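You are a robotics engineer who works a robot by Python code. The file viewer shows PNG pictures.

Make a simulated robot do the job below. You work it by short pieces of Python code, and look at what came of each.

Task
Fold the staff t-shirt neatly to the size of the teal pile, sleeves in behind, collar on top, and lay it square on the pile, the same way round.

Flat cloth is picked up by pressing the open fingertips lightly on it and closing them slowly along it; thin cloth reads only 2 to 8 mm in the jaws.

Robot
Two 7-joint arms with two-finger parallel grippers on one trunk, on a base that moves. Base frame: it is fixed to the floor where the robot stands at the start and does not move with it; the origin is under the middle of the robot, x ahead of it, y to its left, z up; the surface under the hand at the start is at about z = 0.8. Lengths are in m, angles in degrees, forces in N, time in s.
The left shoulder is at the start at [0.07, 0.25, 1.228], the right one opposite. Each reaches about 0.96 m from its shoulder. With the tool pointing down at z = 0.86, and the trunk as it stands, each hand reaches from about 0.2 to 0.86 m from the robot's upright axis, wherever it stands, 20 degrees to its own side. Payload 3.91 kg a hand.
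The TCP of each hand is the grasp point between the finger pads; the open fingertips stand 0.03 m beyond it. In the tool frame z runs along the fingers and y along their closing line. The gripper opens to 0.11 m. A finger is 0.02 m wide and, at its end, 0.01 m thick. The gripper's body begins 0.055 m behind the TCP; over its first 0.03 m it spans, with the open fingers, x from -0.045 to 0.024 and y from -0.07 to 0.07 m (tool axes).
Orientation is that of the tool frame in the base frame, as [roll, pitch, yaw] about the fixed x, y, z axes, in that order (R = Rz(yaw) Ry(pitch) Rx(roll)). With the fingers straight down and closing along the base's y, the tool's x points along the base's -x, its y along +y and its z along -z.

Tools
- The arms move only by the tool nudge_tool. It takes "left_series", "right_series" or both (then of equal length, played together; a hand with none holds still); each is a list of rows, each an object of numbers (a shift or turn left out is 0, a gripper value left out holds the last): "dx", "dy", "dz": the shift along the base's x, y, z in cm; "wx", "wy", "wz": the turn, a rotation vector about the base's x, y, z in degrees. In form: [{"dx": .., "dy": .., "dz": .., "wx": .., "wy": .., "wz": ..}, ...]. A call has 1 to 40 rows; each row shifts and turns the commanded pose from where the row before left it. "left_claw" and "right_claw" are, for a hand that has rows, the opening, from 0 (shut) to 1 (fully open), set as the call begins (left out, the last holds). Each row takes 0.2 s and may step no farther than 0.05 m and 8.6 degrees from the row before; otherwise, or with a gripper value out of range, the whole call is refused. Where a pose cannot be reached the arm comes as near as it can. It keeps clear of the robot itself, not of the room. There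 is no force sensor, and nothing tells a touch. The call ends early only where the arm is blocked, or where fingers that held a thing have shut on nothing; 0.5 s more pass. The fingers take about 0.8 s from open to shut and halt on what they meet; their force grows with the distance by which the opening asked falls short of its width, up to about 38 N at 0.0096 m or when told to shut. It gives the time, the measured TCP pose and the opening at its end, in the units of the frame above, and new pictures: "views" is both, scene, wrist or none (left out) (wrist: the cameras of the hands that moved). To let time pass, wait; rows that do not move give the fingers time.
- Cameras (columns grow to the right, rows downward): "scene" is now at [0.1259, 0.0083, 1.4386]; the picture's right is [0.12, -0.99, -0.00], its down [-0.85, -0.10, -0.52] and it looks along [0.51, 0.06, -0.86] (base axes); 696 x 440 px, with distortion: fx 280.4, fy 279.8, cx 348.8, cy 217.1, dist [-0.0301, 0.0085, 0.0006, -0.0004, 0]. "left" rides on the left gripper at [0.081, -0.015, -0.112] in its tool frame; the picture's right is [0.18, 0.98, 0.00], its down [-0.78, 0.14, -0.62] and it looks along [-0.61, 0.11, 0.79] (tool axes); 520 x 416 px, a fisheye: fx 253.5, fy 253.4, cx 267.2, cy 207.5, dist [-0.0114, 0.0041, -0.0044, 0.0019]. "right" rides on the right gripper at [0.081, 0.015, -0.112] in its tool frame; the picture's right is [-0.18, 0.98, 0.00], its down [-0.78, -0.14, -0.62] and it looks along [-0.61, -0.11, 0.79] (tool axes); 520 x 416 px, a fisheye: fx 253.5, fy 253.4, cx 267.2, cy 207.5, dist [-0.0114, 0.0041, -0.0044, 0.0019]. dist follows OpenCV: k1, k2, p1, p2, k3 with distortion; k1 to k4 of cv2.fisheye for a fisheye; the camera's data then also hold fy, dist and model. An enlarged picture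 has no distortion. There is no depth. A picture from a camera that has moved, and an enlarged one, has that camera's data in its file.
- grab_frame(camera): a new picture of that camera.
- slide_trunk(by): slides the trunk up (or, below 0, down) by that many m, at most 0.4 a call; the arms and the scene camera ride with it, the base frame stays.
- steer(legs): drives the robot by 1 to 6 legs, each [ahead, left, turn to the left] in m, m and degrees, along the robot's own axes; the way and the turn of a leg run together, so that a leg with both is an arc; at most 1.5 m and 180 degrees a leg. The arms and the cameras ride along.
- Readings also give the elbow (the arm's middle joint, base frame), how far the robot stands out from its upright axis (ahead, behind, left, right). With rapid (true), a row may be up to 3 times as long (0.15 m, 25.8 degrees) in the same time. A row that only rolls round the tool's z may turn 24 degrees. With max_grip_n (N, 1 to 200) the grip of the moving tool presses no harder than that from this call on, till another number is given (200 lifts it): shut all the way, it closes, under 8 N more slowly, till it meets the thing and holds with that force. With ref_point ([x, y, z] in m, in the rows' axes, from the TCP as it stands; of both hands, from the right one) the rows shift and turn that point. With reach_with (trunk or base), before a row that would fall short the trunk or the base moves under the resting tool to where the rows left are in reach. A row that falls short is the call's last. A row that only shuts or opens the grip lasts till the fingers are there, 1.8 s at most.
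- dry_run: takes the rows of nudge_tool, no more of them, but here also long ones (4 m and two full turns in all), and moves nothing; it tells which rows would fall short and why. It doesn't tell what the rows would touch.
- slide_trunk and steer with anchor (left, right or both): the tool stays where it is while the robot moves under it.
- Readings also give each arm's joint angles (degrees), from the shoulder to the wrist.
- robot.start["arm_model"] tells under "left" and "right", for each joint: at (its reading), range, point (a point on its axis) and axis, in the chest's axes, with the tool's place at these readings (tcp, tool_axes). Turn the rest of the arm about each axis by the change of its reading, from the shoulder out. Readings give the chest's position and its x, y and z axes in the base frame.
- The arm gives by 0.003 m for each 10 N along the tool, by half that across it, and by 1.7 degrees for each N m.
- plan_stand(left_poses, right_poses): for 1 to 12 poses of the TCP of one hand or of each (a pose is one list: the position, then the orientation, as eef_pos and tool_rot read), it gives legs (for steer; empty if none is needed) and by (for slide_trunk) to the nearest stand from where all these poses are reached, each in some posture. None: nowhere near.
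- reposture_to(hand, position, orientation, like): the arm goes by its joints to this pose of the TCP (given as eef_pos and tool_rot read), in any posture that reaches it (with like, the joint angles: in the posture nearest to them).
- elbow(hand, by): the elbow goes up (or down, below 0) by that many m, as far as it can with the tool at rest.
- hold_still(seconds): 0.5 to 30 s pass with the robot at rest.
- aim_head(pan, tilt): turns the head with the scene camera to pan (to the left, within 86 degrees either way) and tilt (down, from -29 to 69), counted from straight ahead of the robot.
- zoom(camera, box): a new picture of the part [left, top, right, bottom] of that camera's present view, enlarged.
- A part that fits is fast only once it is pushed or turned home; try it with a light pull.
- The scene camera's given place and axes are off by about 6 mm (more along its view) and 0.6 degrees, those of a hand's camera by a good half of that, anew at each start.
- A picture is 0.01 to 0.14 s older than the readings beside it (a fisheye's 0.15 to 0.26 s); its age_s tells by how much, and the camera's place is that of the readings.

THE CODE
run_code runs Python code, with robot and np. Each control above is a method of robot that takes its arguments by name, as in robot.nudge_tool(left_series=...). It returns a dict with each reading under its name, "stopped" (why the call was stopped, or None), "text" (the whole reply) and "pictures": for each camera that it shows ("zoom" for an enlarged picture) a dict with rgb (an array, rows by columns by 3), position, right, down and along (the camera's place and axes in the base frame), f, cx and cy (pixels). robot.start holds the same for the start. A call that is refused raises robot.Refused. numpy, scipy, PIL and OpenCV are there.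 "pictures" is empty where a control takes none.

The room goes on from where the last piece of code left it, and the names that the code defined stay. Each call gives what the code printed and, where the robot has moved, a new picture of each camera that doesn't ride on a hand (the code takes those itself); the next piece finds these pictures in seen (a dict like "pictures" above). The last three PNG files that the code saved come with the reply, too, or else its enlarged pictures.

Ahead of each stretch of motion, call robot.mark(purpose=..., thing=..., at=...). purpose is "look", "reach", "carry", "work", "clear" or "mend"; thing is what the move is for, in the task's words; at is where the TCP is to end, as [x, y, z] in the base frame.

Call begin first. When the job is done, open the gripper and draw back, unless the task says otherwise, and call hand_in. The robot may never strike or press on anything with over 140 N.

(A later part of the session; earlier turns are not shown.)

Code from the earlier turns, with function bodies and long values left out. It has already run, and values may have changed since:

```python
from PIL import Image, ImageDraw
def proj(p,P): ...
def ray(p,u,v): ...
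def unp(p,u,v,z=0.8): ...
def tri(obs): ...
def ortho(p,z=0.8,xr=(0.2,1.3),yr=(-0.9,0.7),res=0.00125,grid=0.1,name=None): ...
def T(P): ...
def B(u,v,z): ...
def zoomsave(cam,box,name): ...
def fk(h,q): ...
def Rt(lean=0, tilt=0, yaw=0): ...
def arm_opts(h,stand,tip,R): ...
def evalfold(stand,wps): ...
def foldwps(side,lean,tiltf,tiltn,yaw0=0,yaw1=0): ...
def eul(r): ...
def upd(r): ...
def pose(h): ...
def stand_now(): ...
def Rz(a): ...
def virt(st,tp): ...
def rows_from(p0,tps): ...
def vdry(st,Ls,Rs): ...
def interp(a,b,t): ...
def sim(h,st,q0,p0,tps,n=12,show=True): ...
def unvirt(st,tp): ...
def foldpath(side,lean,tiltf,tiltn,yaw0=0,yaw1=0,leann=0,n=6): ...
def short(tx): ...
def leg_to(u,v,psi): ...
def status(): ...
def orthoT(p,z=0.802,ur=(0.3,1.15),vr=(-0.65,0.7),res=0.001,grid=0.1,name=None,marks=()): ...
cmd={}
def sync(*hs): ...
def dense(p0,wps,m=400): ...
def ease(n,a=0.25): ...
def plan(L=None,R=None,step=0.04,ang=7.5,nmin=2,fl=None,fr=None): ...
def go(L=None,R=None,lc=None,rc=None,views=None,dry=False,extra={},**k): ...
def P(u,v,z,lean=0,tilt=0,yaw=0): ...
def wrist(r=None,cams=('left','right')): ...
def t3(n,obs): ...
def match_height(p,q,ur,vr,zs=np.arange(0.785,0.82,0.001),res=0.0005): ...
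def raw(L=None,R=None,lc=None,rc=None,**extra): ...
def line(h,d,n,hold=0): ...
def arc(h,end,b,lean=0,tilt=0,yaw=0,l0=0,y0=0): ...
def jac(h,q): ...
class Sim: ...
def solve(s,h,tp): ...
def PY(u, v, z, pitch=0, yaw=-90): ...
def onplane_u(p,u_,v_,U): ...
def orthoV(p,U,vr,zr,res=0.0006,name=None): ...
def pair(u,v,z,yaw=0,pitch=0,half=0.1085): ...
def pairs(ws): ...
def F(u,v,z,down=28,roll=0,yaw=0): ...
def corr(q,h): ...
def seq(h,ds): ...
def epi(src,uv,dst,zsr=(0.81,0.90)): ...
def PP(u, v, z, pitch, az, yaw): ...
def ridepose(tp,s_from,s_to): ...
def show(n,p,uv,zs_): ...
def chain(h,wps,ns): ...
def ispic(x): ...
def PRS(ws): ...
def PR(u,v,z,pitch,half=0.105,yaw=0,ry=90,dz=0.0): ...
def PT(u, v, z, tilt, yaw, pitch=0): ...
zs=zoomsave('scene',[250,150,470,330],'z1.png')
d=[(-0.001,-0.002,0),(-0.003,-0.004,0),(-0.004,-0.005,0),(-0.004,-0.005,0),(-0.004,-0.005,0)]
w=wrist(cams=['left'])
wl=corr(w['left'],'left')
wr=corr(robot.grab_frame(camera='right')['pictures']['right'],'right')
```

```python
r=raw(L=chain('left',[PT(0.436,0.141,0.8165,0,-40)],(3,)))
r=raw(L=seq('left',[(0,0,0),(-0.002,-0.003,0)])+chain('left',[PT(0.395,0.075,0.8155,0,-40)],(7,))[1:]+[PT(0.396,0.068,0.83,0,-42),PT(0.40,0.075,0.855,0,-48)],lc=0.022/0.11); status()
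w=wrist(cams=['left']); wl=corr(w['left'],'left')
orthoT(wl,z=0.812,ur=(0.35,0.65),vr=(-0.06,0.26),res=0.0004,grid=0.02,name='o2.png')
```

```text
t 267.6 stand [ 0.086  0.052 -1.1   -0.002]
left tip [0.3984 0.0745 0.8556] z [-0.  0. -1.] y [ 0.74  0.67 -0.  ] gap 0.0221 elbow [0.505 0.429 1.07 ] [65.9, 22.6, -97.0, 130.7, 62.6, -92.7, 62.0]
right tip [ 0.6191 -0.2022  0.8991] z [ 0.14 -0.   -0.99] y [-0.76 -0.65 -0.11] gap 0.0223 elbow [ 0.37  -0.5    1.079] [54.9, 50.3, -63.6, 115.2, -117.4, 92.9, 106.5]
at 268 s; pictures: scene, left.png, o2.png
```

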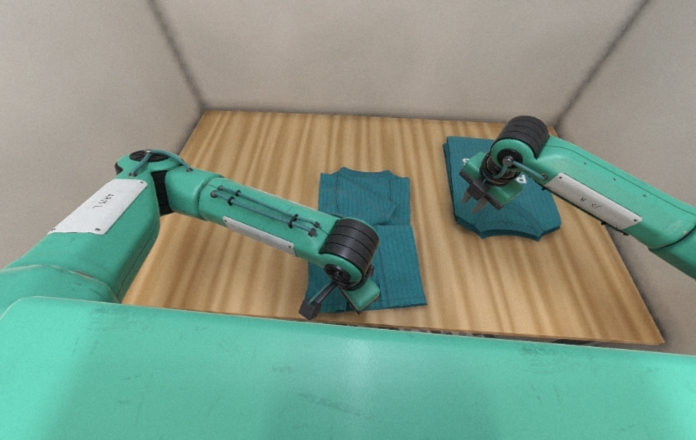

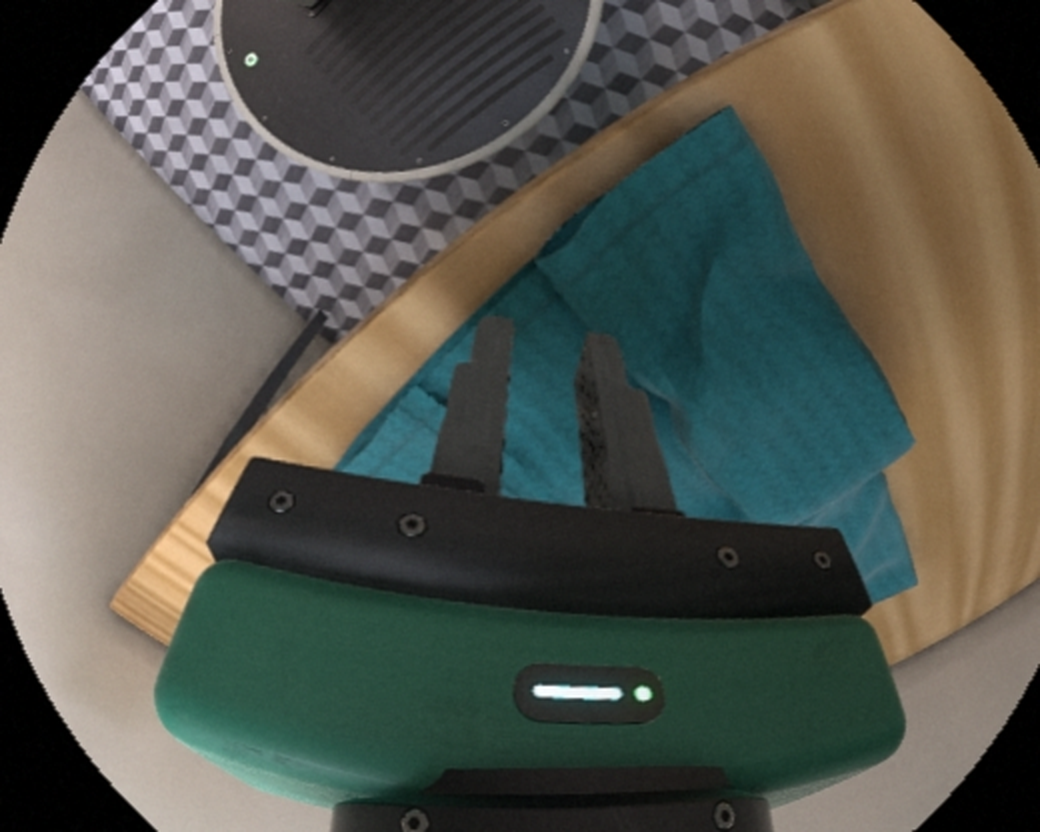

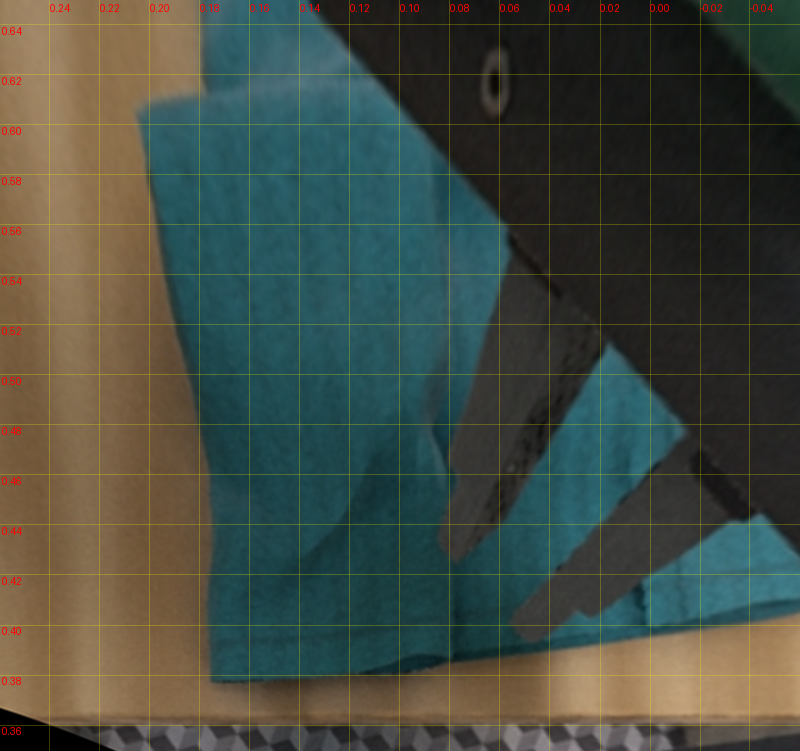

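```python
def PZ(u,v,z,pitch,yaw,cam): # closing along u (turned by yaw), cam=-90 left / +90 right
    return (np.array([u,v,z],float),Rz(yaw)@PY(0,0,0,pitch,cam)[1])
Lm=[PZ(0.392,0.136,0.84,5,7,-90)]
Rm=[PT(0.52,-0.13,0.885,0,112,8),PZ(0.42,-0.066,0.838,6,7,90)]
S=Sim(); S.move('m',L=Lm,R=Rm); S.move('n',L=[PZ(0.389,0.136,0.805,6,7,-90)],R=[PZ(0.417,-0.066,0.801,6,7,90)])
robot.mark(purpose='mend',thing='hem of the staff t-shirt',at=B(0.386,0.136,0.835).tolist())
r=go(L=Lm,R=Rm,lc=0.04/0.11,rc=0.04/0.11,step=0.04); status()
w=wrist(); wl=corr(w['left'],'left'); wr=corr(w['right'],'right')
a=orthoT(wl,z=0.806,ur=(0.33,0.52),vr=(0.04,0.22),res=0.0004,grid=0.02)
b=orthoT(wr,z=0.802,ur=(0.33,0.52),vr=(-0.14,0.04),res=0.0004,grid=0.02)
I=Image.new('RGB',(a.width+b.width,a.height)); I.paste(a,(0,0)); I.paste(b,(a.width,0)); I.save('o2.png')
```

```text
m [ 0.09  0.05 -1.1  -0.  ]
    l [  71   30 -108  137   55  -87   29] tip [0.39 0.14 0.84] elb [0.49 0.48 1.11] vext 0.481 err 0.0
    r [  38   37  -72  136 -137  104  167] tip [ 0.42 -0.07  0.84] elb [ 0.35 -0.43  0.97] vext -0.496 err 0.0
n [ 0.09  0.05 -1.1  -0.  ]
    l [  68   30 -111  134   48  -85   29] tip [0.39 0.14 0.8 ] elb [0.49 0.48 1.09] vext 0.481 err 0.0
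    r [  35   37  -75  133 -141  100  165] tip [ 0.42 -0.07  0.8 ] elb [ 0.34 -0.43  0.96] vext -0.43 err 0.0
t 270.4 stand [ 0.086  0.052 -1.1   -0.002]
left tip [0.3908 0.136  0.8391] z [ 0.08  0.01 -1.  ] y [0.99 0.12 0.09] gap 0.04 elbow [0.496 0.479 1.105] [71.1, 30.2, -108.3, 138.0, 53.9, -87.1, 30.5]
right tip [ 0.4189 -0.0672  0.8378] z [ 0.11  0.01 -0.99] y [-0.99 -0.12 -0.11] gap 0.0404 elbow [ 0.351 -0.424  0.962] [36.8, 36.2, -71.6, 136.7, -137.9, 106.0, 166.8]
at 270 s; pictures: scene, left.png, right.png, o2.png
```

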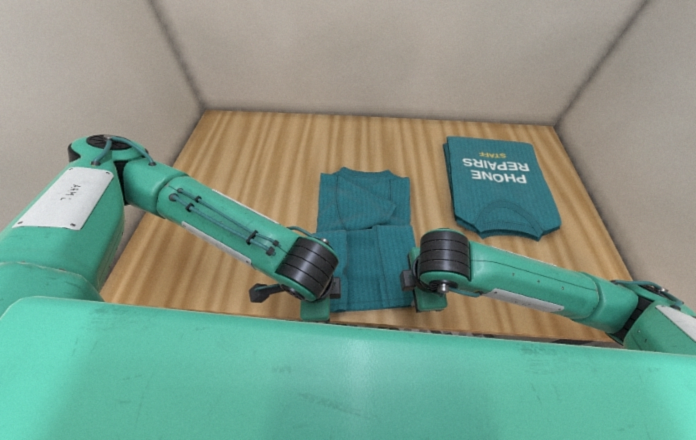

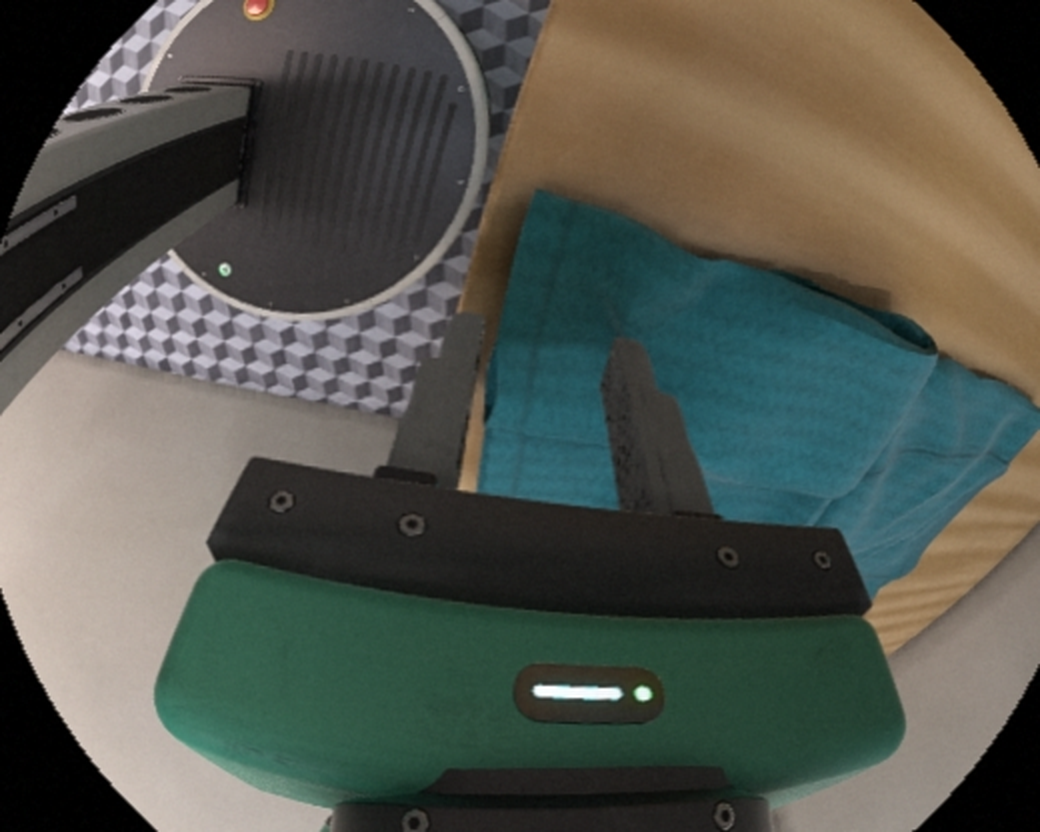

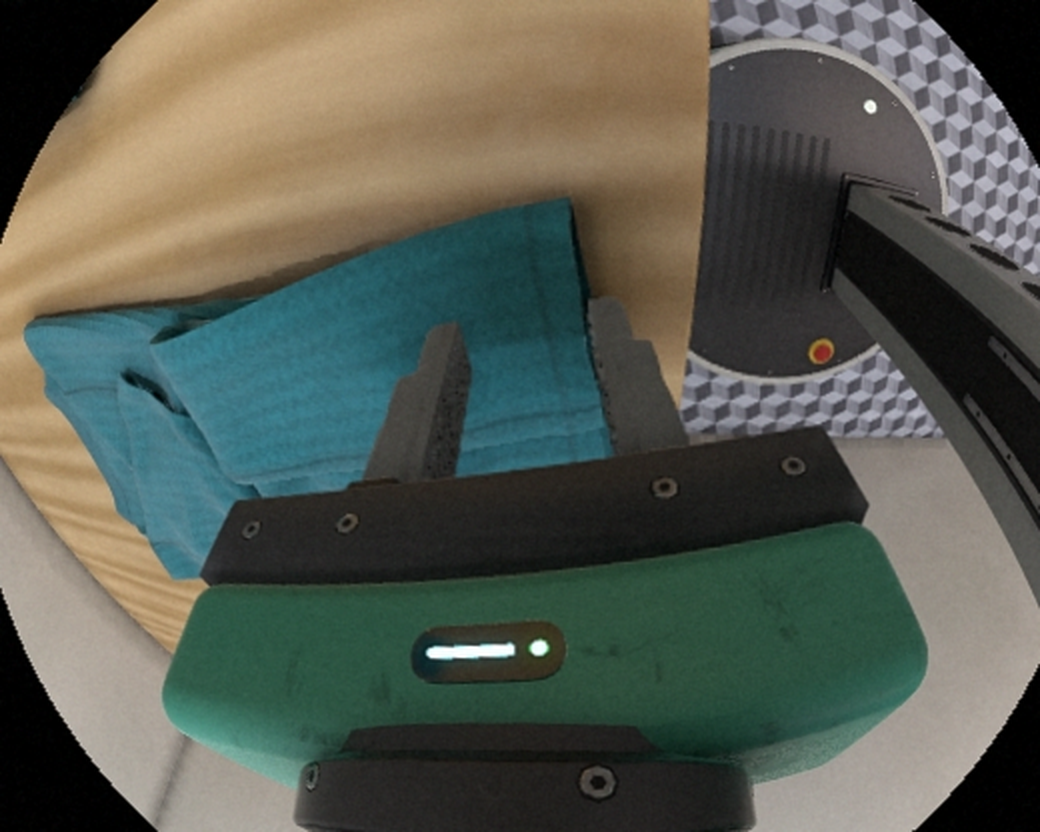

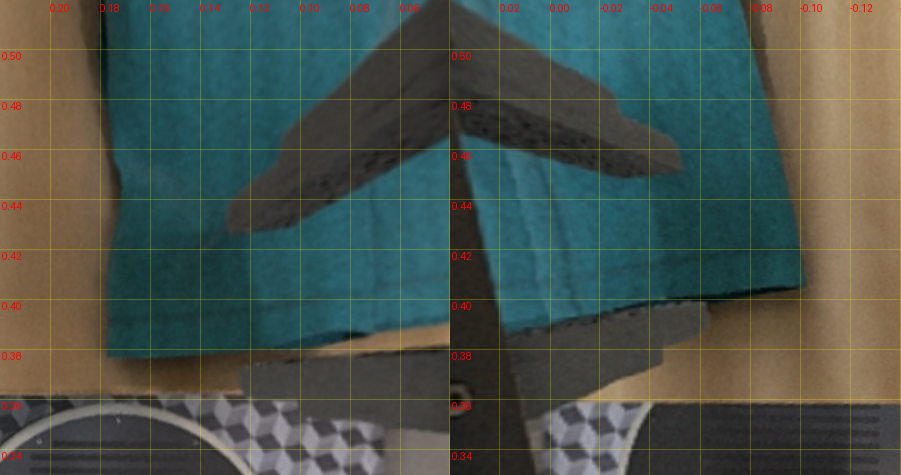

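```python
r=raw(L=chain('left',[PZ(0.389,0.137,0.815,6,4,-90),PZ(0.389,0.137,0.8035,6,4,-90)],(2,2)),R=chain('right',[PZ(0.41,-0.065,0.812,6,7,90),PZ(0.409,-0.065,0.800,6,7,90)],(2,2)),lc=0.035/0.11,rc=0.035/0.11); status()
zl=zoomsave('left',[170,70,390,240],'z2.png')
zr=zoomsave('right',[160,70,380,240],'z3.png')
```

```text
t 271.6 stand [ 0.086  0.052 -1.1   -0.001]
left tip [0.3875 0.137  0.8026] z [ 0.1   0.01 -0.99] y [0.99 0.07 0.1 ] gap 0.0351 elbow [0.491 0.477 1.087] [68.0, 29.8, -112.6, 135.2, 47.0, -84.8, 27.9]
right tip [ 0.4081 -0.0664  0.8007] z [ 0.11  0.01 -0.99] y [-0.99 -0.13 -0.11] gap 0.0352 elbow [ 0.334 -0.429  0.956] [33.9, 37.2, -75.5, 134.2, -143.4, 101.1, 166.2]
at 272 s; pictures: scene, z2.png, z3.png
```

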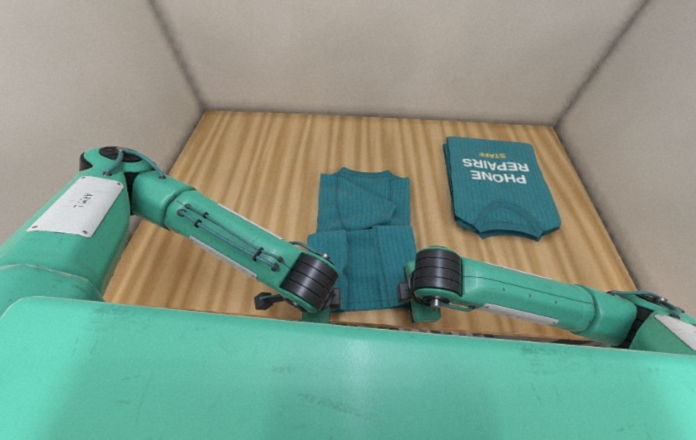

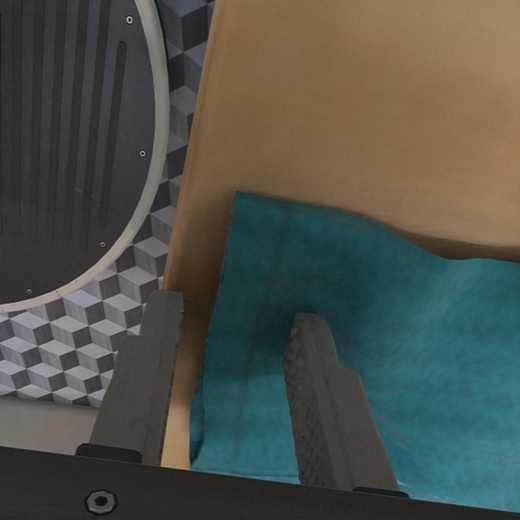

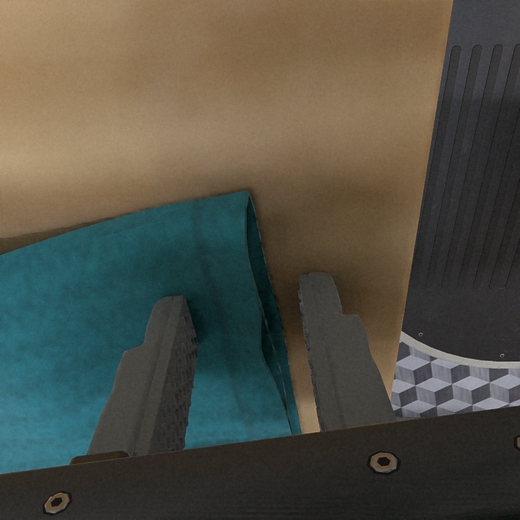

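```python
r=raw(L=seq('left',[(0.001,0,-0.0035)]),R=seq('right',[(0,0,-0.001)])); status()
d=[(0.002,0,0),(0.005,0,-0.001),(0.008,0,-0.001),(0.009,0,-0.001),(0.009,0,-0.001),(0.009,0,-0.001)]
r=raw(L=seq('left',d),R=seq('right',d),lc=0,rc=0,max_grip_n=25); status()
d=[(0.001,0,0.008),(0.006,0,0.022),(0.016,0,0.04),(0.03,0,0.055)]
r=raw(L=seq('left',d),R=seq('right',d)); status()
zl=zoomsave('left',[170,70,430,260],'z2.png')
zr=zoomsave('right',[120,70,380,260],'z3.png')
zq=zoomsave('scene',[280,220,450,330],'z1.png')
```

```text
t 271.9 stand [ 0.086  0.052 -1.1   -0.001]
left tip [0.3879 0.1367 0.8017] z [ 0.1   0.01 -0.99] y [0.99 0.07 0.1 ] gap 0.0348 elbow [0.49  0.476 1.087] [67.9, 29.8, -112.6, 135.0, 46.9, -84.6, 27.8]
right tip [ 0.408  -0.0664  0.8006] z [ 0.11  0.01 -0.99] y [-0.99 -0.12 -0.11] gap 0.0352 elbow [ 0.334 -0.43   0.956] [33.9, 37.2, -75.5, 134.2, -143.4, 101.1, 166.1]
t 273.7 stand [ 0.086  0.052 -1.1   -0.001]
left tip [0.3976 0.136  0.8029] z [ 0.11  0.   -0.99] y [0.99 0.07 0.11] gap 0.0037 elbow [0.491 0.48  1.091] [68.6, 30.4, -112.0, 134.2, 47.5, -83.7, 26.3]
right tip [ 0.4165 -0.0656  0.8011] z [ 0.11  0.02 -0.99] y [-0.99 -0.13 -0.11] gap 0.0034 elbow [ 0.336 -0.43   0.958] [34.3, 37.2, -74.7, 133.3, -142.6, 100.3, 165.1]
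t 275.1 stand [ 0.086  0.052 -1.1   -0.001]
left tip [0.4283 0.1368 0.8539] z [ 0.1   0.01 -0.99] y [0.99 0.07 0.1 ] gap 0.0037 elbow [0.501 0.488 1.132] [75.2, 31.8, -106.8, 135.4, 57.7, -84.7, 23.2]
right tip [ 0.447  -0.066   0.8534] z [ 0.11  0.01 -0.99] y [-0.99 -0.13 -0.11] gap 0.0037 elbow [ 0.368 -0.421  0.974] [40.0, 35.5, -69.3, 134.2, -133.9, 106.3, 165.0]
at 275 s; pictures: scene, z2.png, z3.png, z1.png
```

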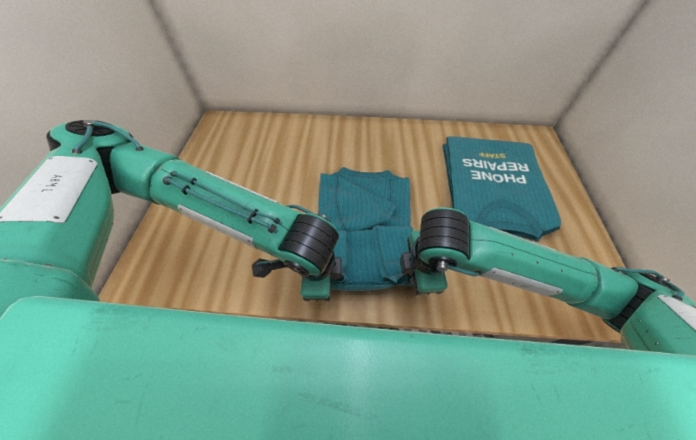

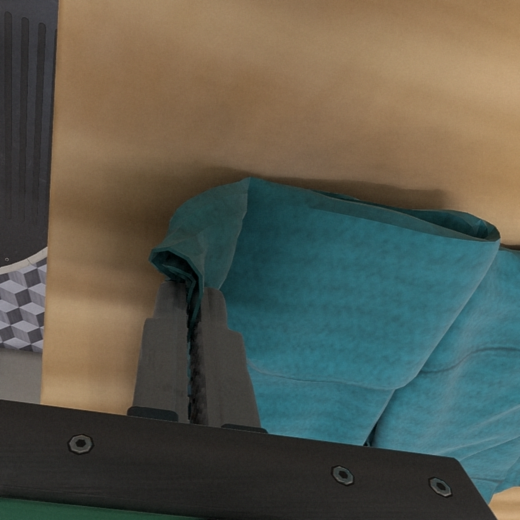

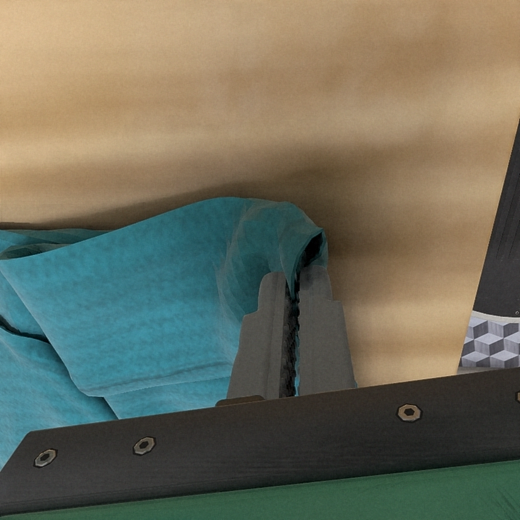

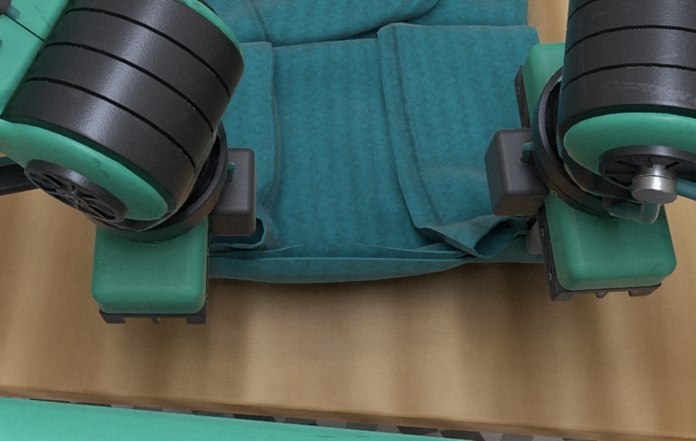

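```python
Wn=PRS([(0.50,0.04,0.96,6,0.1017,4,90,0.002),(0.61,0.046,1.0,2,0.1017,1,90,0.002),(0.725,0.05,0.94,-6,0.1017,0,90,0.002),(0.772,0.05,0.86,-10,0.1017,0,90,0.002),(0.769,0.05,0.823,-10,0.1017,0,90,0.002)])
S=Sim(); S.move('n',**Wn,n=24)
robot.mark(purpose='mend',thing='hem of the staff t-shirt',at=B(0.774,0.152,0.855).tolist())
r=go(**Wn,step=0.036); status()
w=wrist()
zs=zoomsave('scene',[270,140,460,290],'z1.png')
```

```text
n [ 0.09  0.05 -1.1  -0.  ]
    l [ 77  16 -96  58  91 -83 -47] tip [0.77 0.15 0.82] elb [0.54 0.39 1.14] vext 0.512 err 0.0
    r [  62   11  -65   54 -117   97  127] tip [ 0.77 -0.05  0.82] elb [ 0.5  -0.26  1.05] vext -0.416 err 0.0
t 280.4 stand [ 0.086  0.052 -1.1   -0.002]
left tip [0.7684 0.1521 0.8254] z [-0.18 -0.   -0.98] y [ 0.98  0.   -0.18] gap 0.0037 elbow [0.538 0.396 1.136] [76.7, 17.8, -94.8, 61.2, 90.2, -83.1, -45.4]
right tip [ 0.768  -0.0526  0.8207] z [-0.17 -0.01 -0.99] y [-0.99 -0.    0.17] gap 0.0036 elbow [ 0.518 -0.285  1.091] [69.4, 14.1, -80.3, 58.3, -103.1, 90.5, 131.9]
at 280 s; pictures: scene, left.png, right.png, z1.png
```

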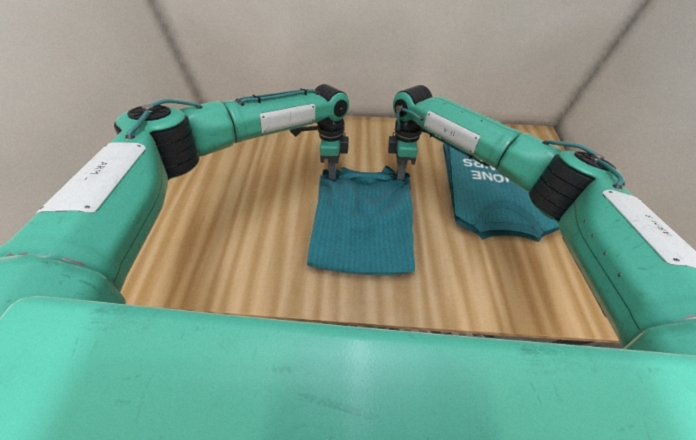

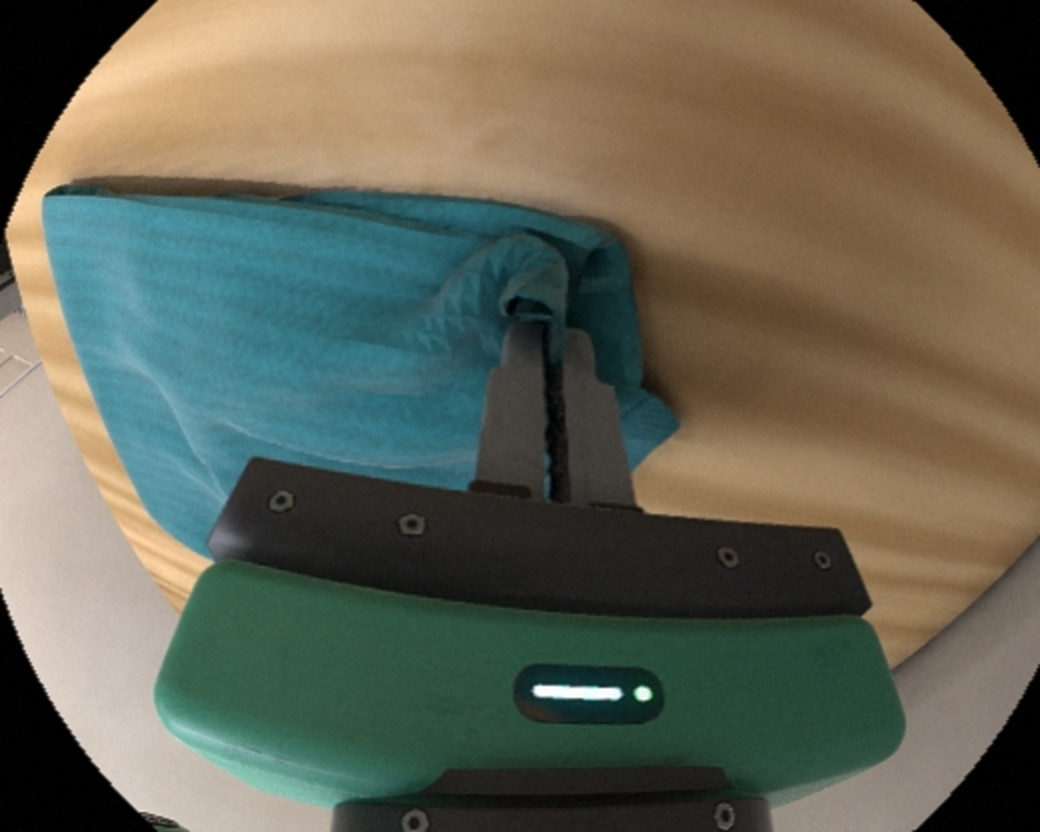

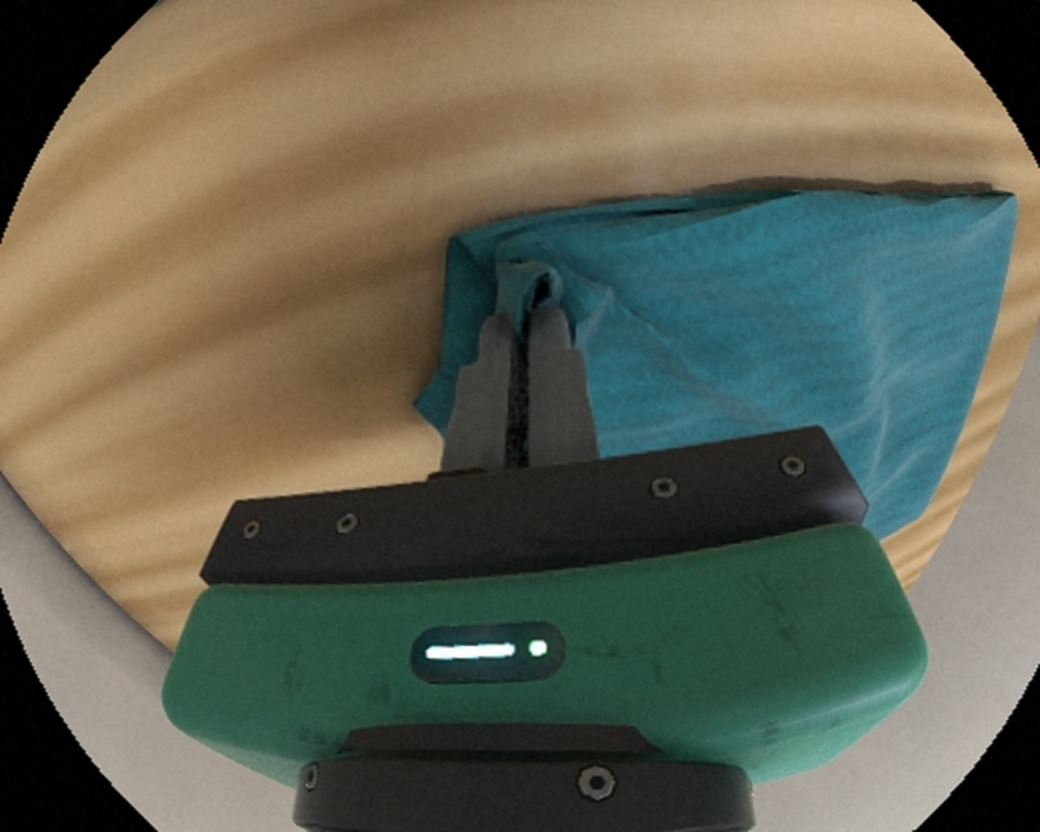

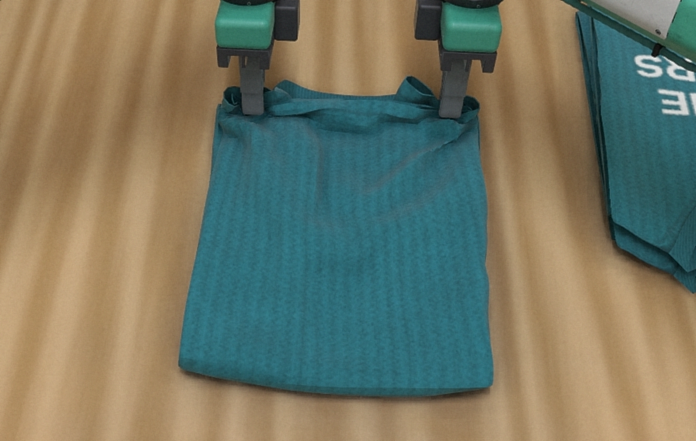

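```python
orthoT(zs,z=0.815,ur=(0.42,0.88),vr=(-0.2,0.3),res=0.0006,grid=0.05,name='o1.png')
wl=corr(w['left'],'left'); wr=corr(w['right'],'right')
a=orthoT(wl,z=0.806,ur=(0.68,0.86),vr=(0.06,0.24),res=0.0004,grid=0.02)
b=orthoT(wr,z=0.802,ur=(0.68,0.86),vr=(-0.14,0.04),res=0.0004,grid=0.02)
I=Image.new('RGB',(a.width+b.width,a.height)); I.paste(a,(0,0)); I.paste(b,(a.width,0)); I.save('o2.png')
zq=zoomsave('scene',[315,155,420,200],'z3.png')
```

```text
at 280 s; pictures: o1.png, o2.png, z3.png
```

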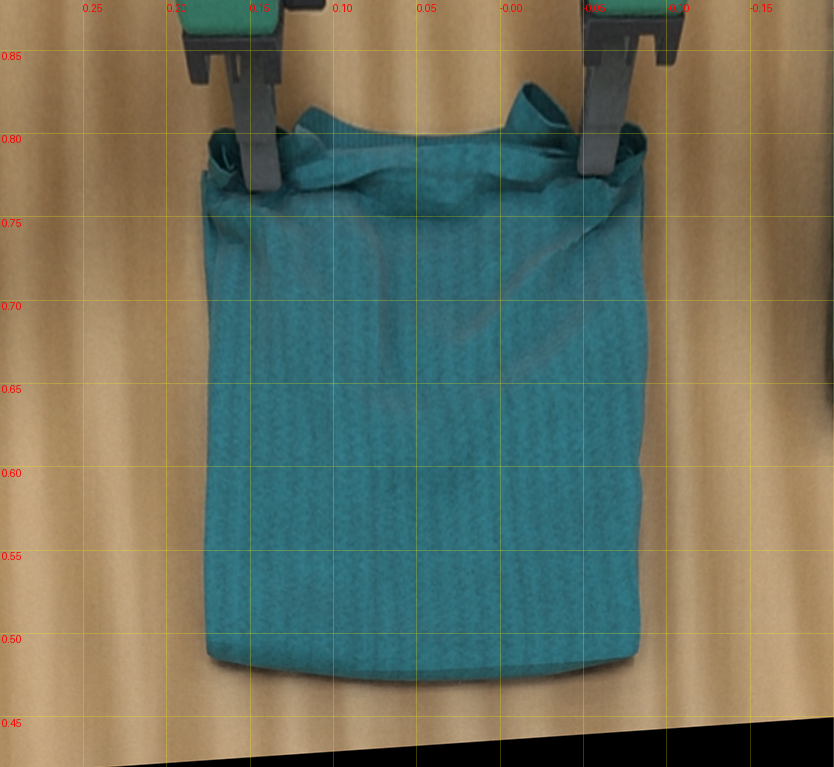

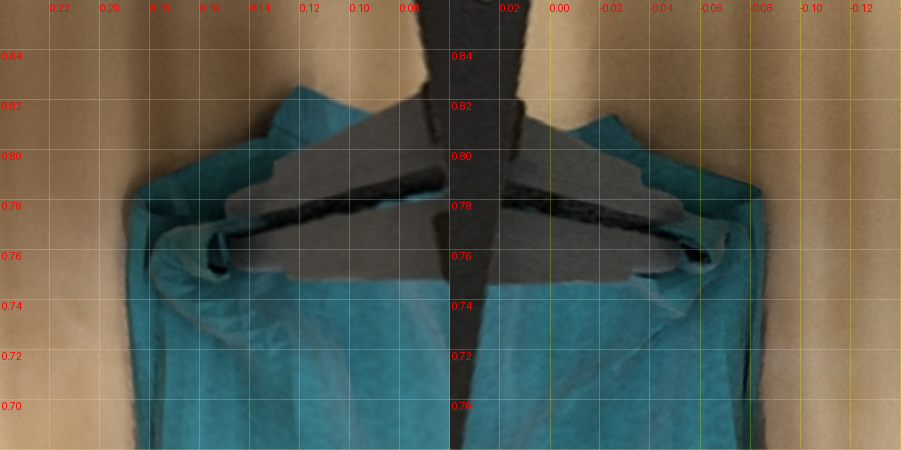

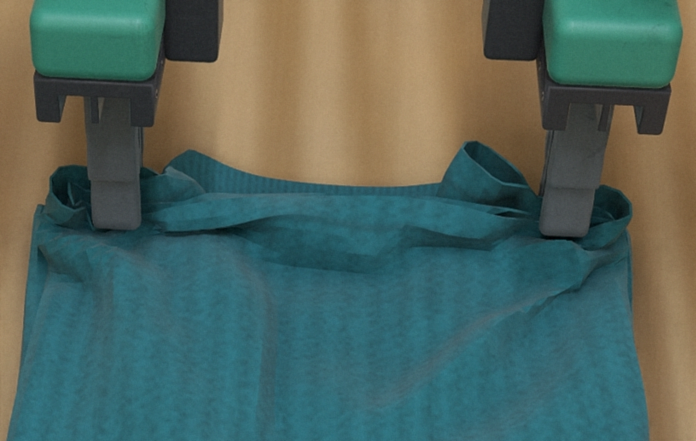

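```python
Wo=PRS([(0.785,0.05,0.838,-13,0.104,0,90,0.002),(0.80,0.05,0.832,-17,0.105,0,90,0.002),(0.791,0.05,0.821,-17,0.105,0,90,0.002)])
Ls=chain('left',Wo['L'],(2,2,2)); Rs=chain('right',Wo['R'],(2,2,2))
print(robot.dry_run(left_series=rows_from(cmd['left'],Ls),right_series=rows_from(cmd['right'],Rs))['text'])
r=raw(L=Ls,R=Rs); status()
zq=zoomsave('scene',[315,155,420,200],'z1.png')
zl=zoomsave('left',[170,70,390,240],'z2.png')
zr=zoomsave('right',[160,70,380,240],'z3.png')
```

```text
every row is in reach
t 282.7 stand [ 0.086  0.052 -1.1   -0.002]
left tip [0.7901 0.1551 0.8223] z [-0.29 -0.   -0.96] y [ 0.96  0.   -0.29] gap 0.0037 elbow [0.545 0.348 1.128] [75.8, 10.8, -93.0, 44.2, 93.8, -89.6, -55.6]
right tip [ 0.7891 -0.0563  0.8184] z [-0.29 -0.   -0.96] y [-0.96 -0.    0.29] gap 0.0036 elbow [ 0.529 -0.232  1.1  ] [71.0, 6.4, -79.8, 39.6, -99.6, 94.7, 121.4]
at 283 s; pictures: scene, z1.png, z2.png, z3.png
```

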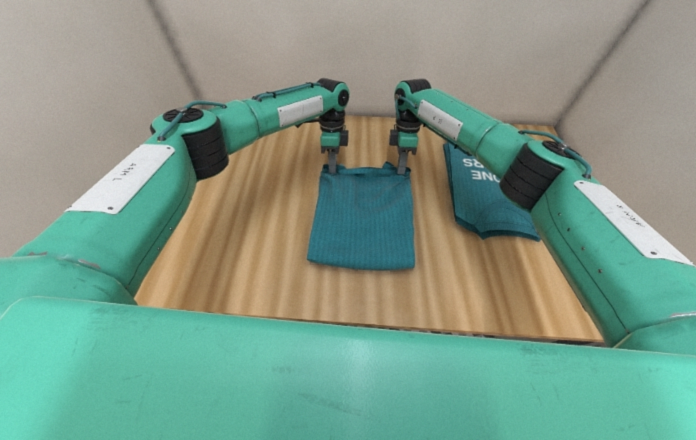

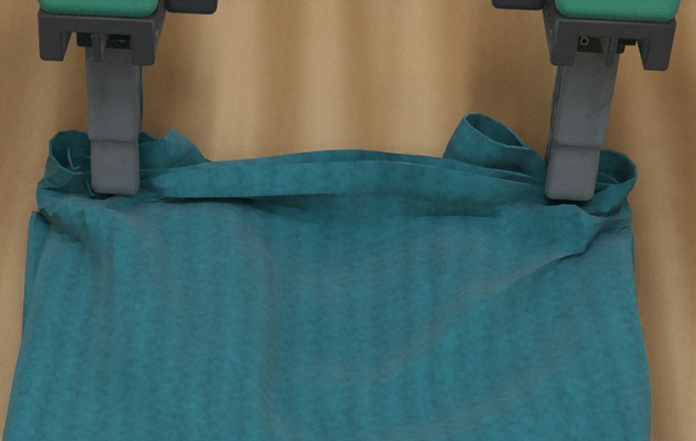

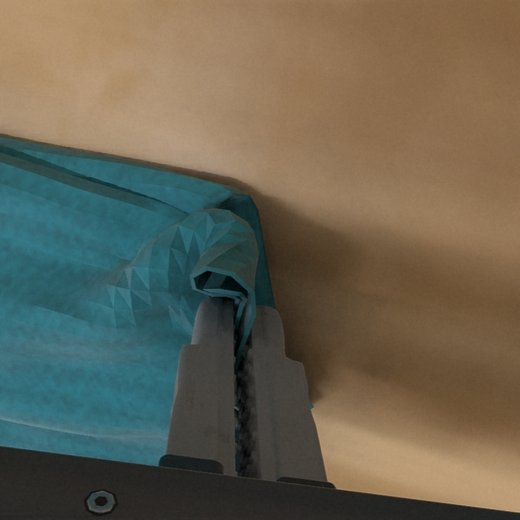

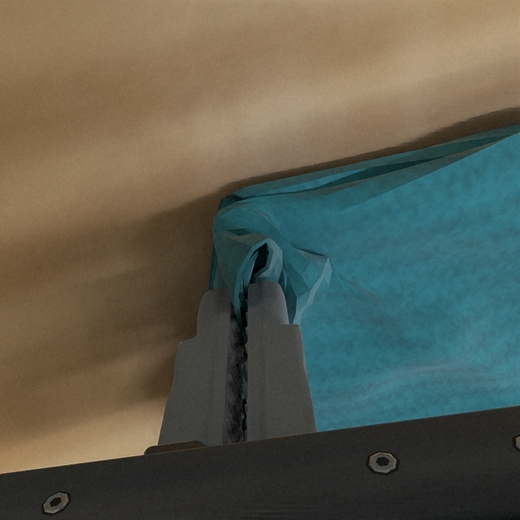

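```python
Wo=PRS([(0.80,0.05,0.821,-15,0.105,0,90,0.002),(0.815,0.05,0.821,-11,0.105,0,90,0.002),(0.818,0.05,0.825,-10,0.105,0,90,0.002),(0.80,0.05,0.846,-10,0.104,0,90,0.002)])
Ls=chain('left',Wo['L'],(1,2,1,2)); Rs=chain('right',Wo['R'],(1,2,1,2))
print(robot.dry_run(left_series=rows_from(cmd['left'],Ls),right_series=rows_from(cmd['right'],Rs))['text'])
robot.mark(purpose='mend',thing='shoulders of the staff t-shirt',at=B(0.805,0.154,0.878).tolist())
r=raw(L=Ls,R=Rs,lc=0.046/0.11,rc=0.046/0.11); status()
zq=zoomsave('scene',[305,150,430,215],'z1.png')
zl=zoomsave('left',[150,60,390,260],'z2.png')
zr=zoomsave('right',[160,60,400,260],'z3.png')
```

```text
every row is in reach
t 284.7 stand [ 0.086  0.052 -1.1   -0.001]
left tip [0.7989 0.1541 0.8478] z [-0.18 -0.   -0.98] y [ 0.98  0.   -0.18] gap 0.0457 elbow [0.545 0.375 1.148] [78.5, 14.7, -94.1, 53.4, 91.7, -85.3, -50.2]
right tip [ 0.798  -0.0556  0.8439] z [-0.18 -0.   -0.98] y [-0.98 -0.    0.18] gap 0.0456 elbow [ 0.528 -0.264  1.11 ] [72.3, 11.0, -79.9, 50.2, -101.6, 91.6, 127.1]
at 285 s; pictures: scene, z1.png, z2.png, z3.png
```

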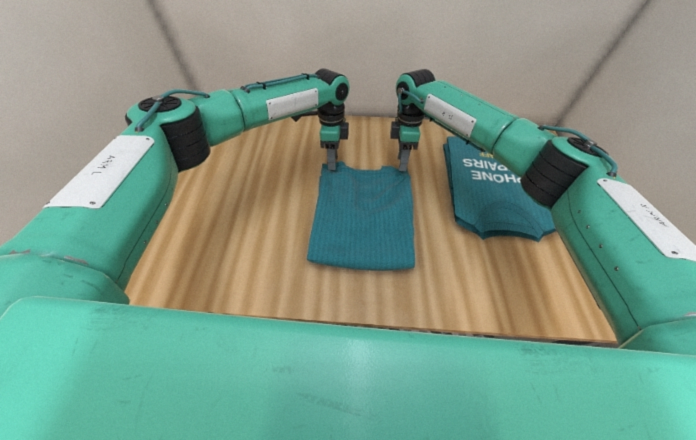

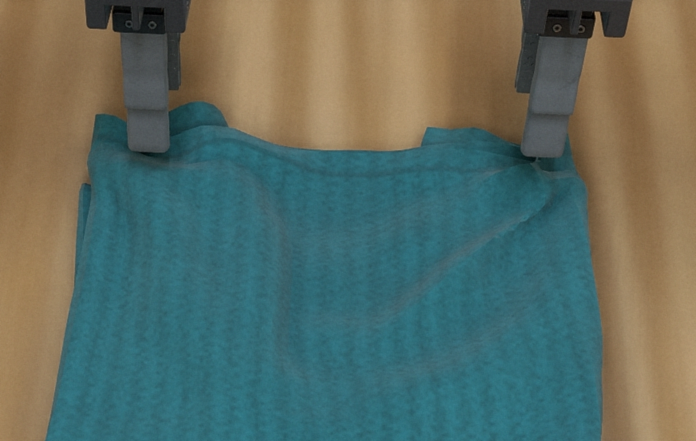

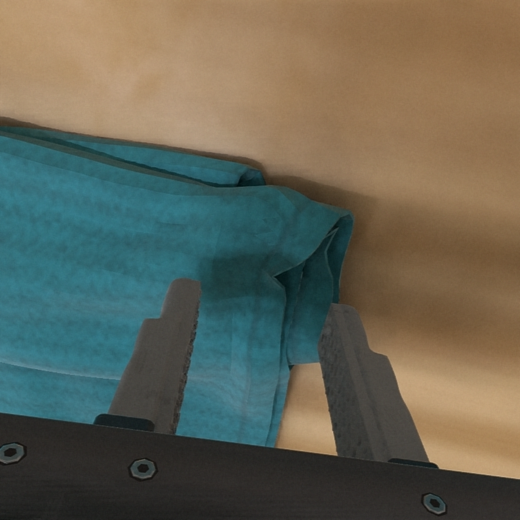

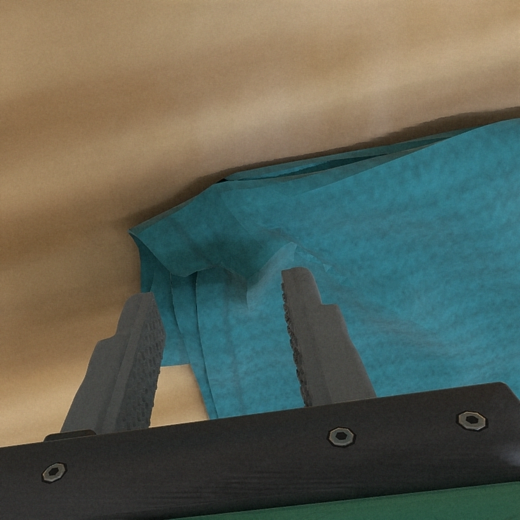

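```python
w=wrist(); wl=corr(w['left'],'left'); wr=corr(w['right'],'right')
a=orthoT(wl,z=0.809,ur=(0.68,0.86),vr=(0.06,0.24),res=0.0004,grid=0.02)
b=orthoT(wr,z=0.805,ur=(0.68,0.86),vr=(-0.14,0.04),res=0.0004,grid=0.02)
I=Image.new('RGB',(a.width+b.width,a.height)); I.paste(a,(0,0)); I.paste(b,(a.width,0)); I.save('o2.png')
zs=zoomsave('scene',[270,140,460,290],'z1.png')
orthoT(zs,z=0.815,ur=(0.42,0.88),vr=(-0.2,0.3),res=0.0006,grid=0.05,name='o1.png')
```

```text
at 285 s; pictures: o2.png, z1.png, o1.png
```

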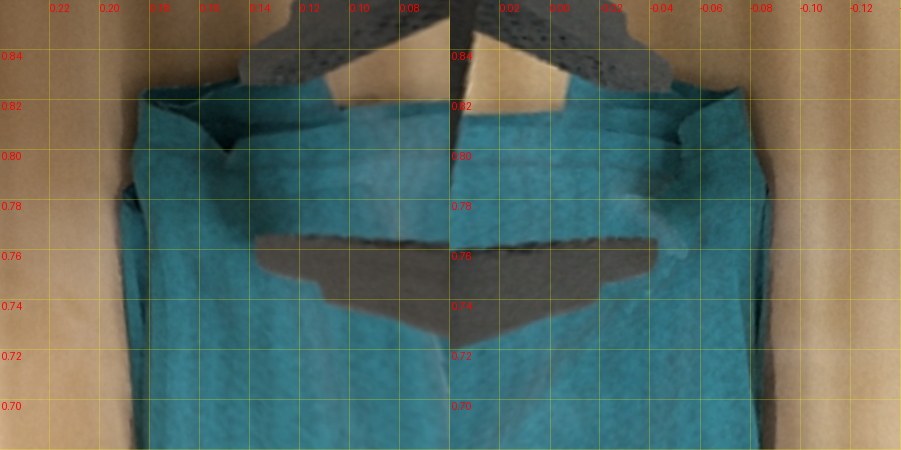

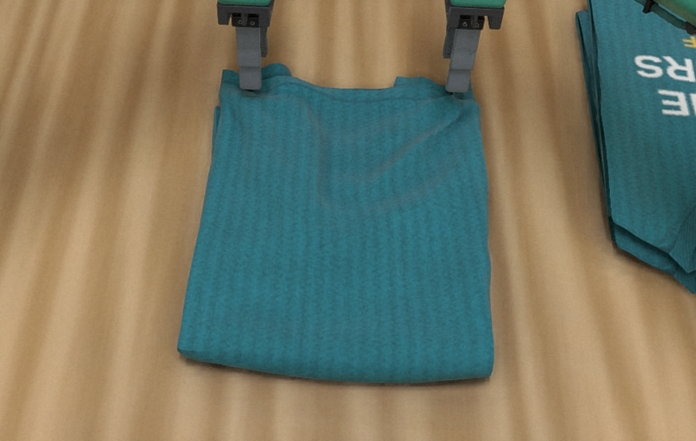

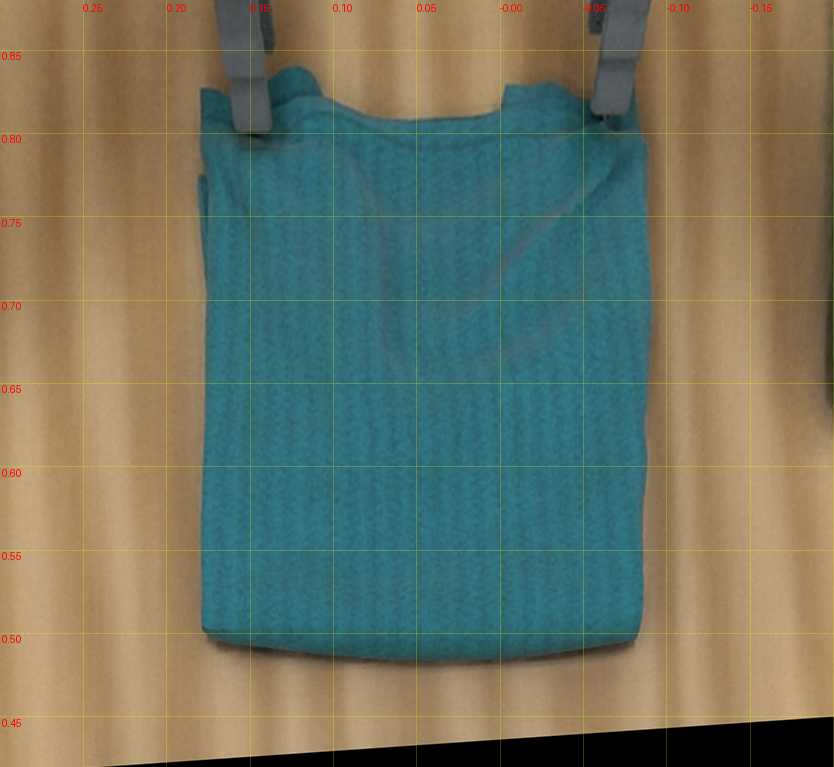

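```python
r=raw(L=chain('left',[PY(0.82,0.158,0.826,-10,-90),PY(0.821,0.158,0.8065,-10,-90)],(2,2)),R=chain('right',[PY(0.82,-0.056,0.822,-10,90),PY(0.821,-0.056,0.8025,-10,90)],(2,2)),lc=0.04/0.11,rc=0.04/0.11); status()
d=[(-0.003,0,-0.001),(-0.008,0,-0.0015),(-0.013,0,-0.002),(-0.016,0,-0.002),(-0.016,0,-0.002),(-0.016,0,-0.002)]
r=raw(L=seq('left',d),R=seq('right',d),lc=0,rc=0,max_grip_n=20); status()
d=[(0,0,0.01),(-0.008,0,0.022),(-0.022,0,0.026),(-0.034,0,0.02)]
r=raw(L=seq('left',d),R=seq('right',d)); status()
zq=zoomsave('scene',[305,150,430,215],'z1.png')
zl=zoomsave('left',[150,60,390,260],'z2.png')
zr=zoomsave('right',[160,60,400,260],'z3.png')
```

```text
t 285.9 stand [ 0.086  0.052 -1.1   -0.001]
left tip [0.8201 0.1588 0.8077] z [-0.18 -0.   -0.98] y [ 0.98  0.   -0.18] gap 0.0396 elbow [0.545 0.339 1.125] [75.3, 9.4, -93.6, 40.5, 90.5, -83.4, -57.6]
right tip [ 0.8193 -0.0567  0.802 ] z [-0.18 -0.   -0.98] y [-0.98 -0.01  0.18] gap 0.0396 elbow [ 0.529 -0.218  1.1  ] [71.0, 4.5, -80.8, 35.0, -102.3, 87.5, 118.8]
t 287.7 stand [ 0.086  0.052 -1.1   -0.001]
left tip [0.8045 0.1575 0.8064] z [-0.17 -0.   -0.98] y [ 0.98  0.   -0.17] gap 0.0039 elbow [0.543 0.358 1.128] [75.9, 12.2, -95.8, 47.3, 91.5, -82.1, -53.7]
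right tip [ 0.8028 -0.0573  0.8011] z [-0.17 -0.   -0.99] y [-0.99 -0.01  0.17] gap 0.0019 elbow [ 0.525 -0.246  1.094] [70.0, 8.3, -81.1, 43.6, -102.7, 87.8, 123.3]
t 289.2 stand [ 0.086  0.052 -1.1   -0.002]
left tip [0.77   0.1585 0.8243] z [-0.17  0.   -0.98] y [ 0.98  0.   -0.17] gap 0.0037 elbow [0.537 0.4   1.137] [76.8, 18.3, -95.1, 61.3, 90.2, -82.9, -45.7]
right tip [ 0.7694 -0.0575  0.8203] z [-0.17 -0.   -0.99] y [-0.99 -0.01  0.17] gap 0.0022 elbow [ 0.517 -0.289  1.093] [69.7, 14.7, -80.9, 58.3, -102.3, 90.0, 131.4]
at 289 s; pictures: scene, z1.png, z2.png, z3.png
```

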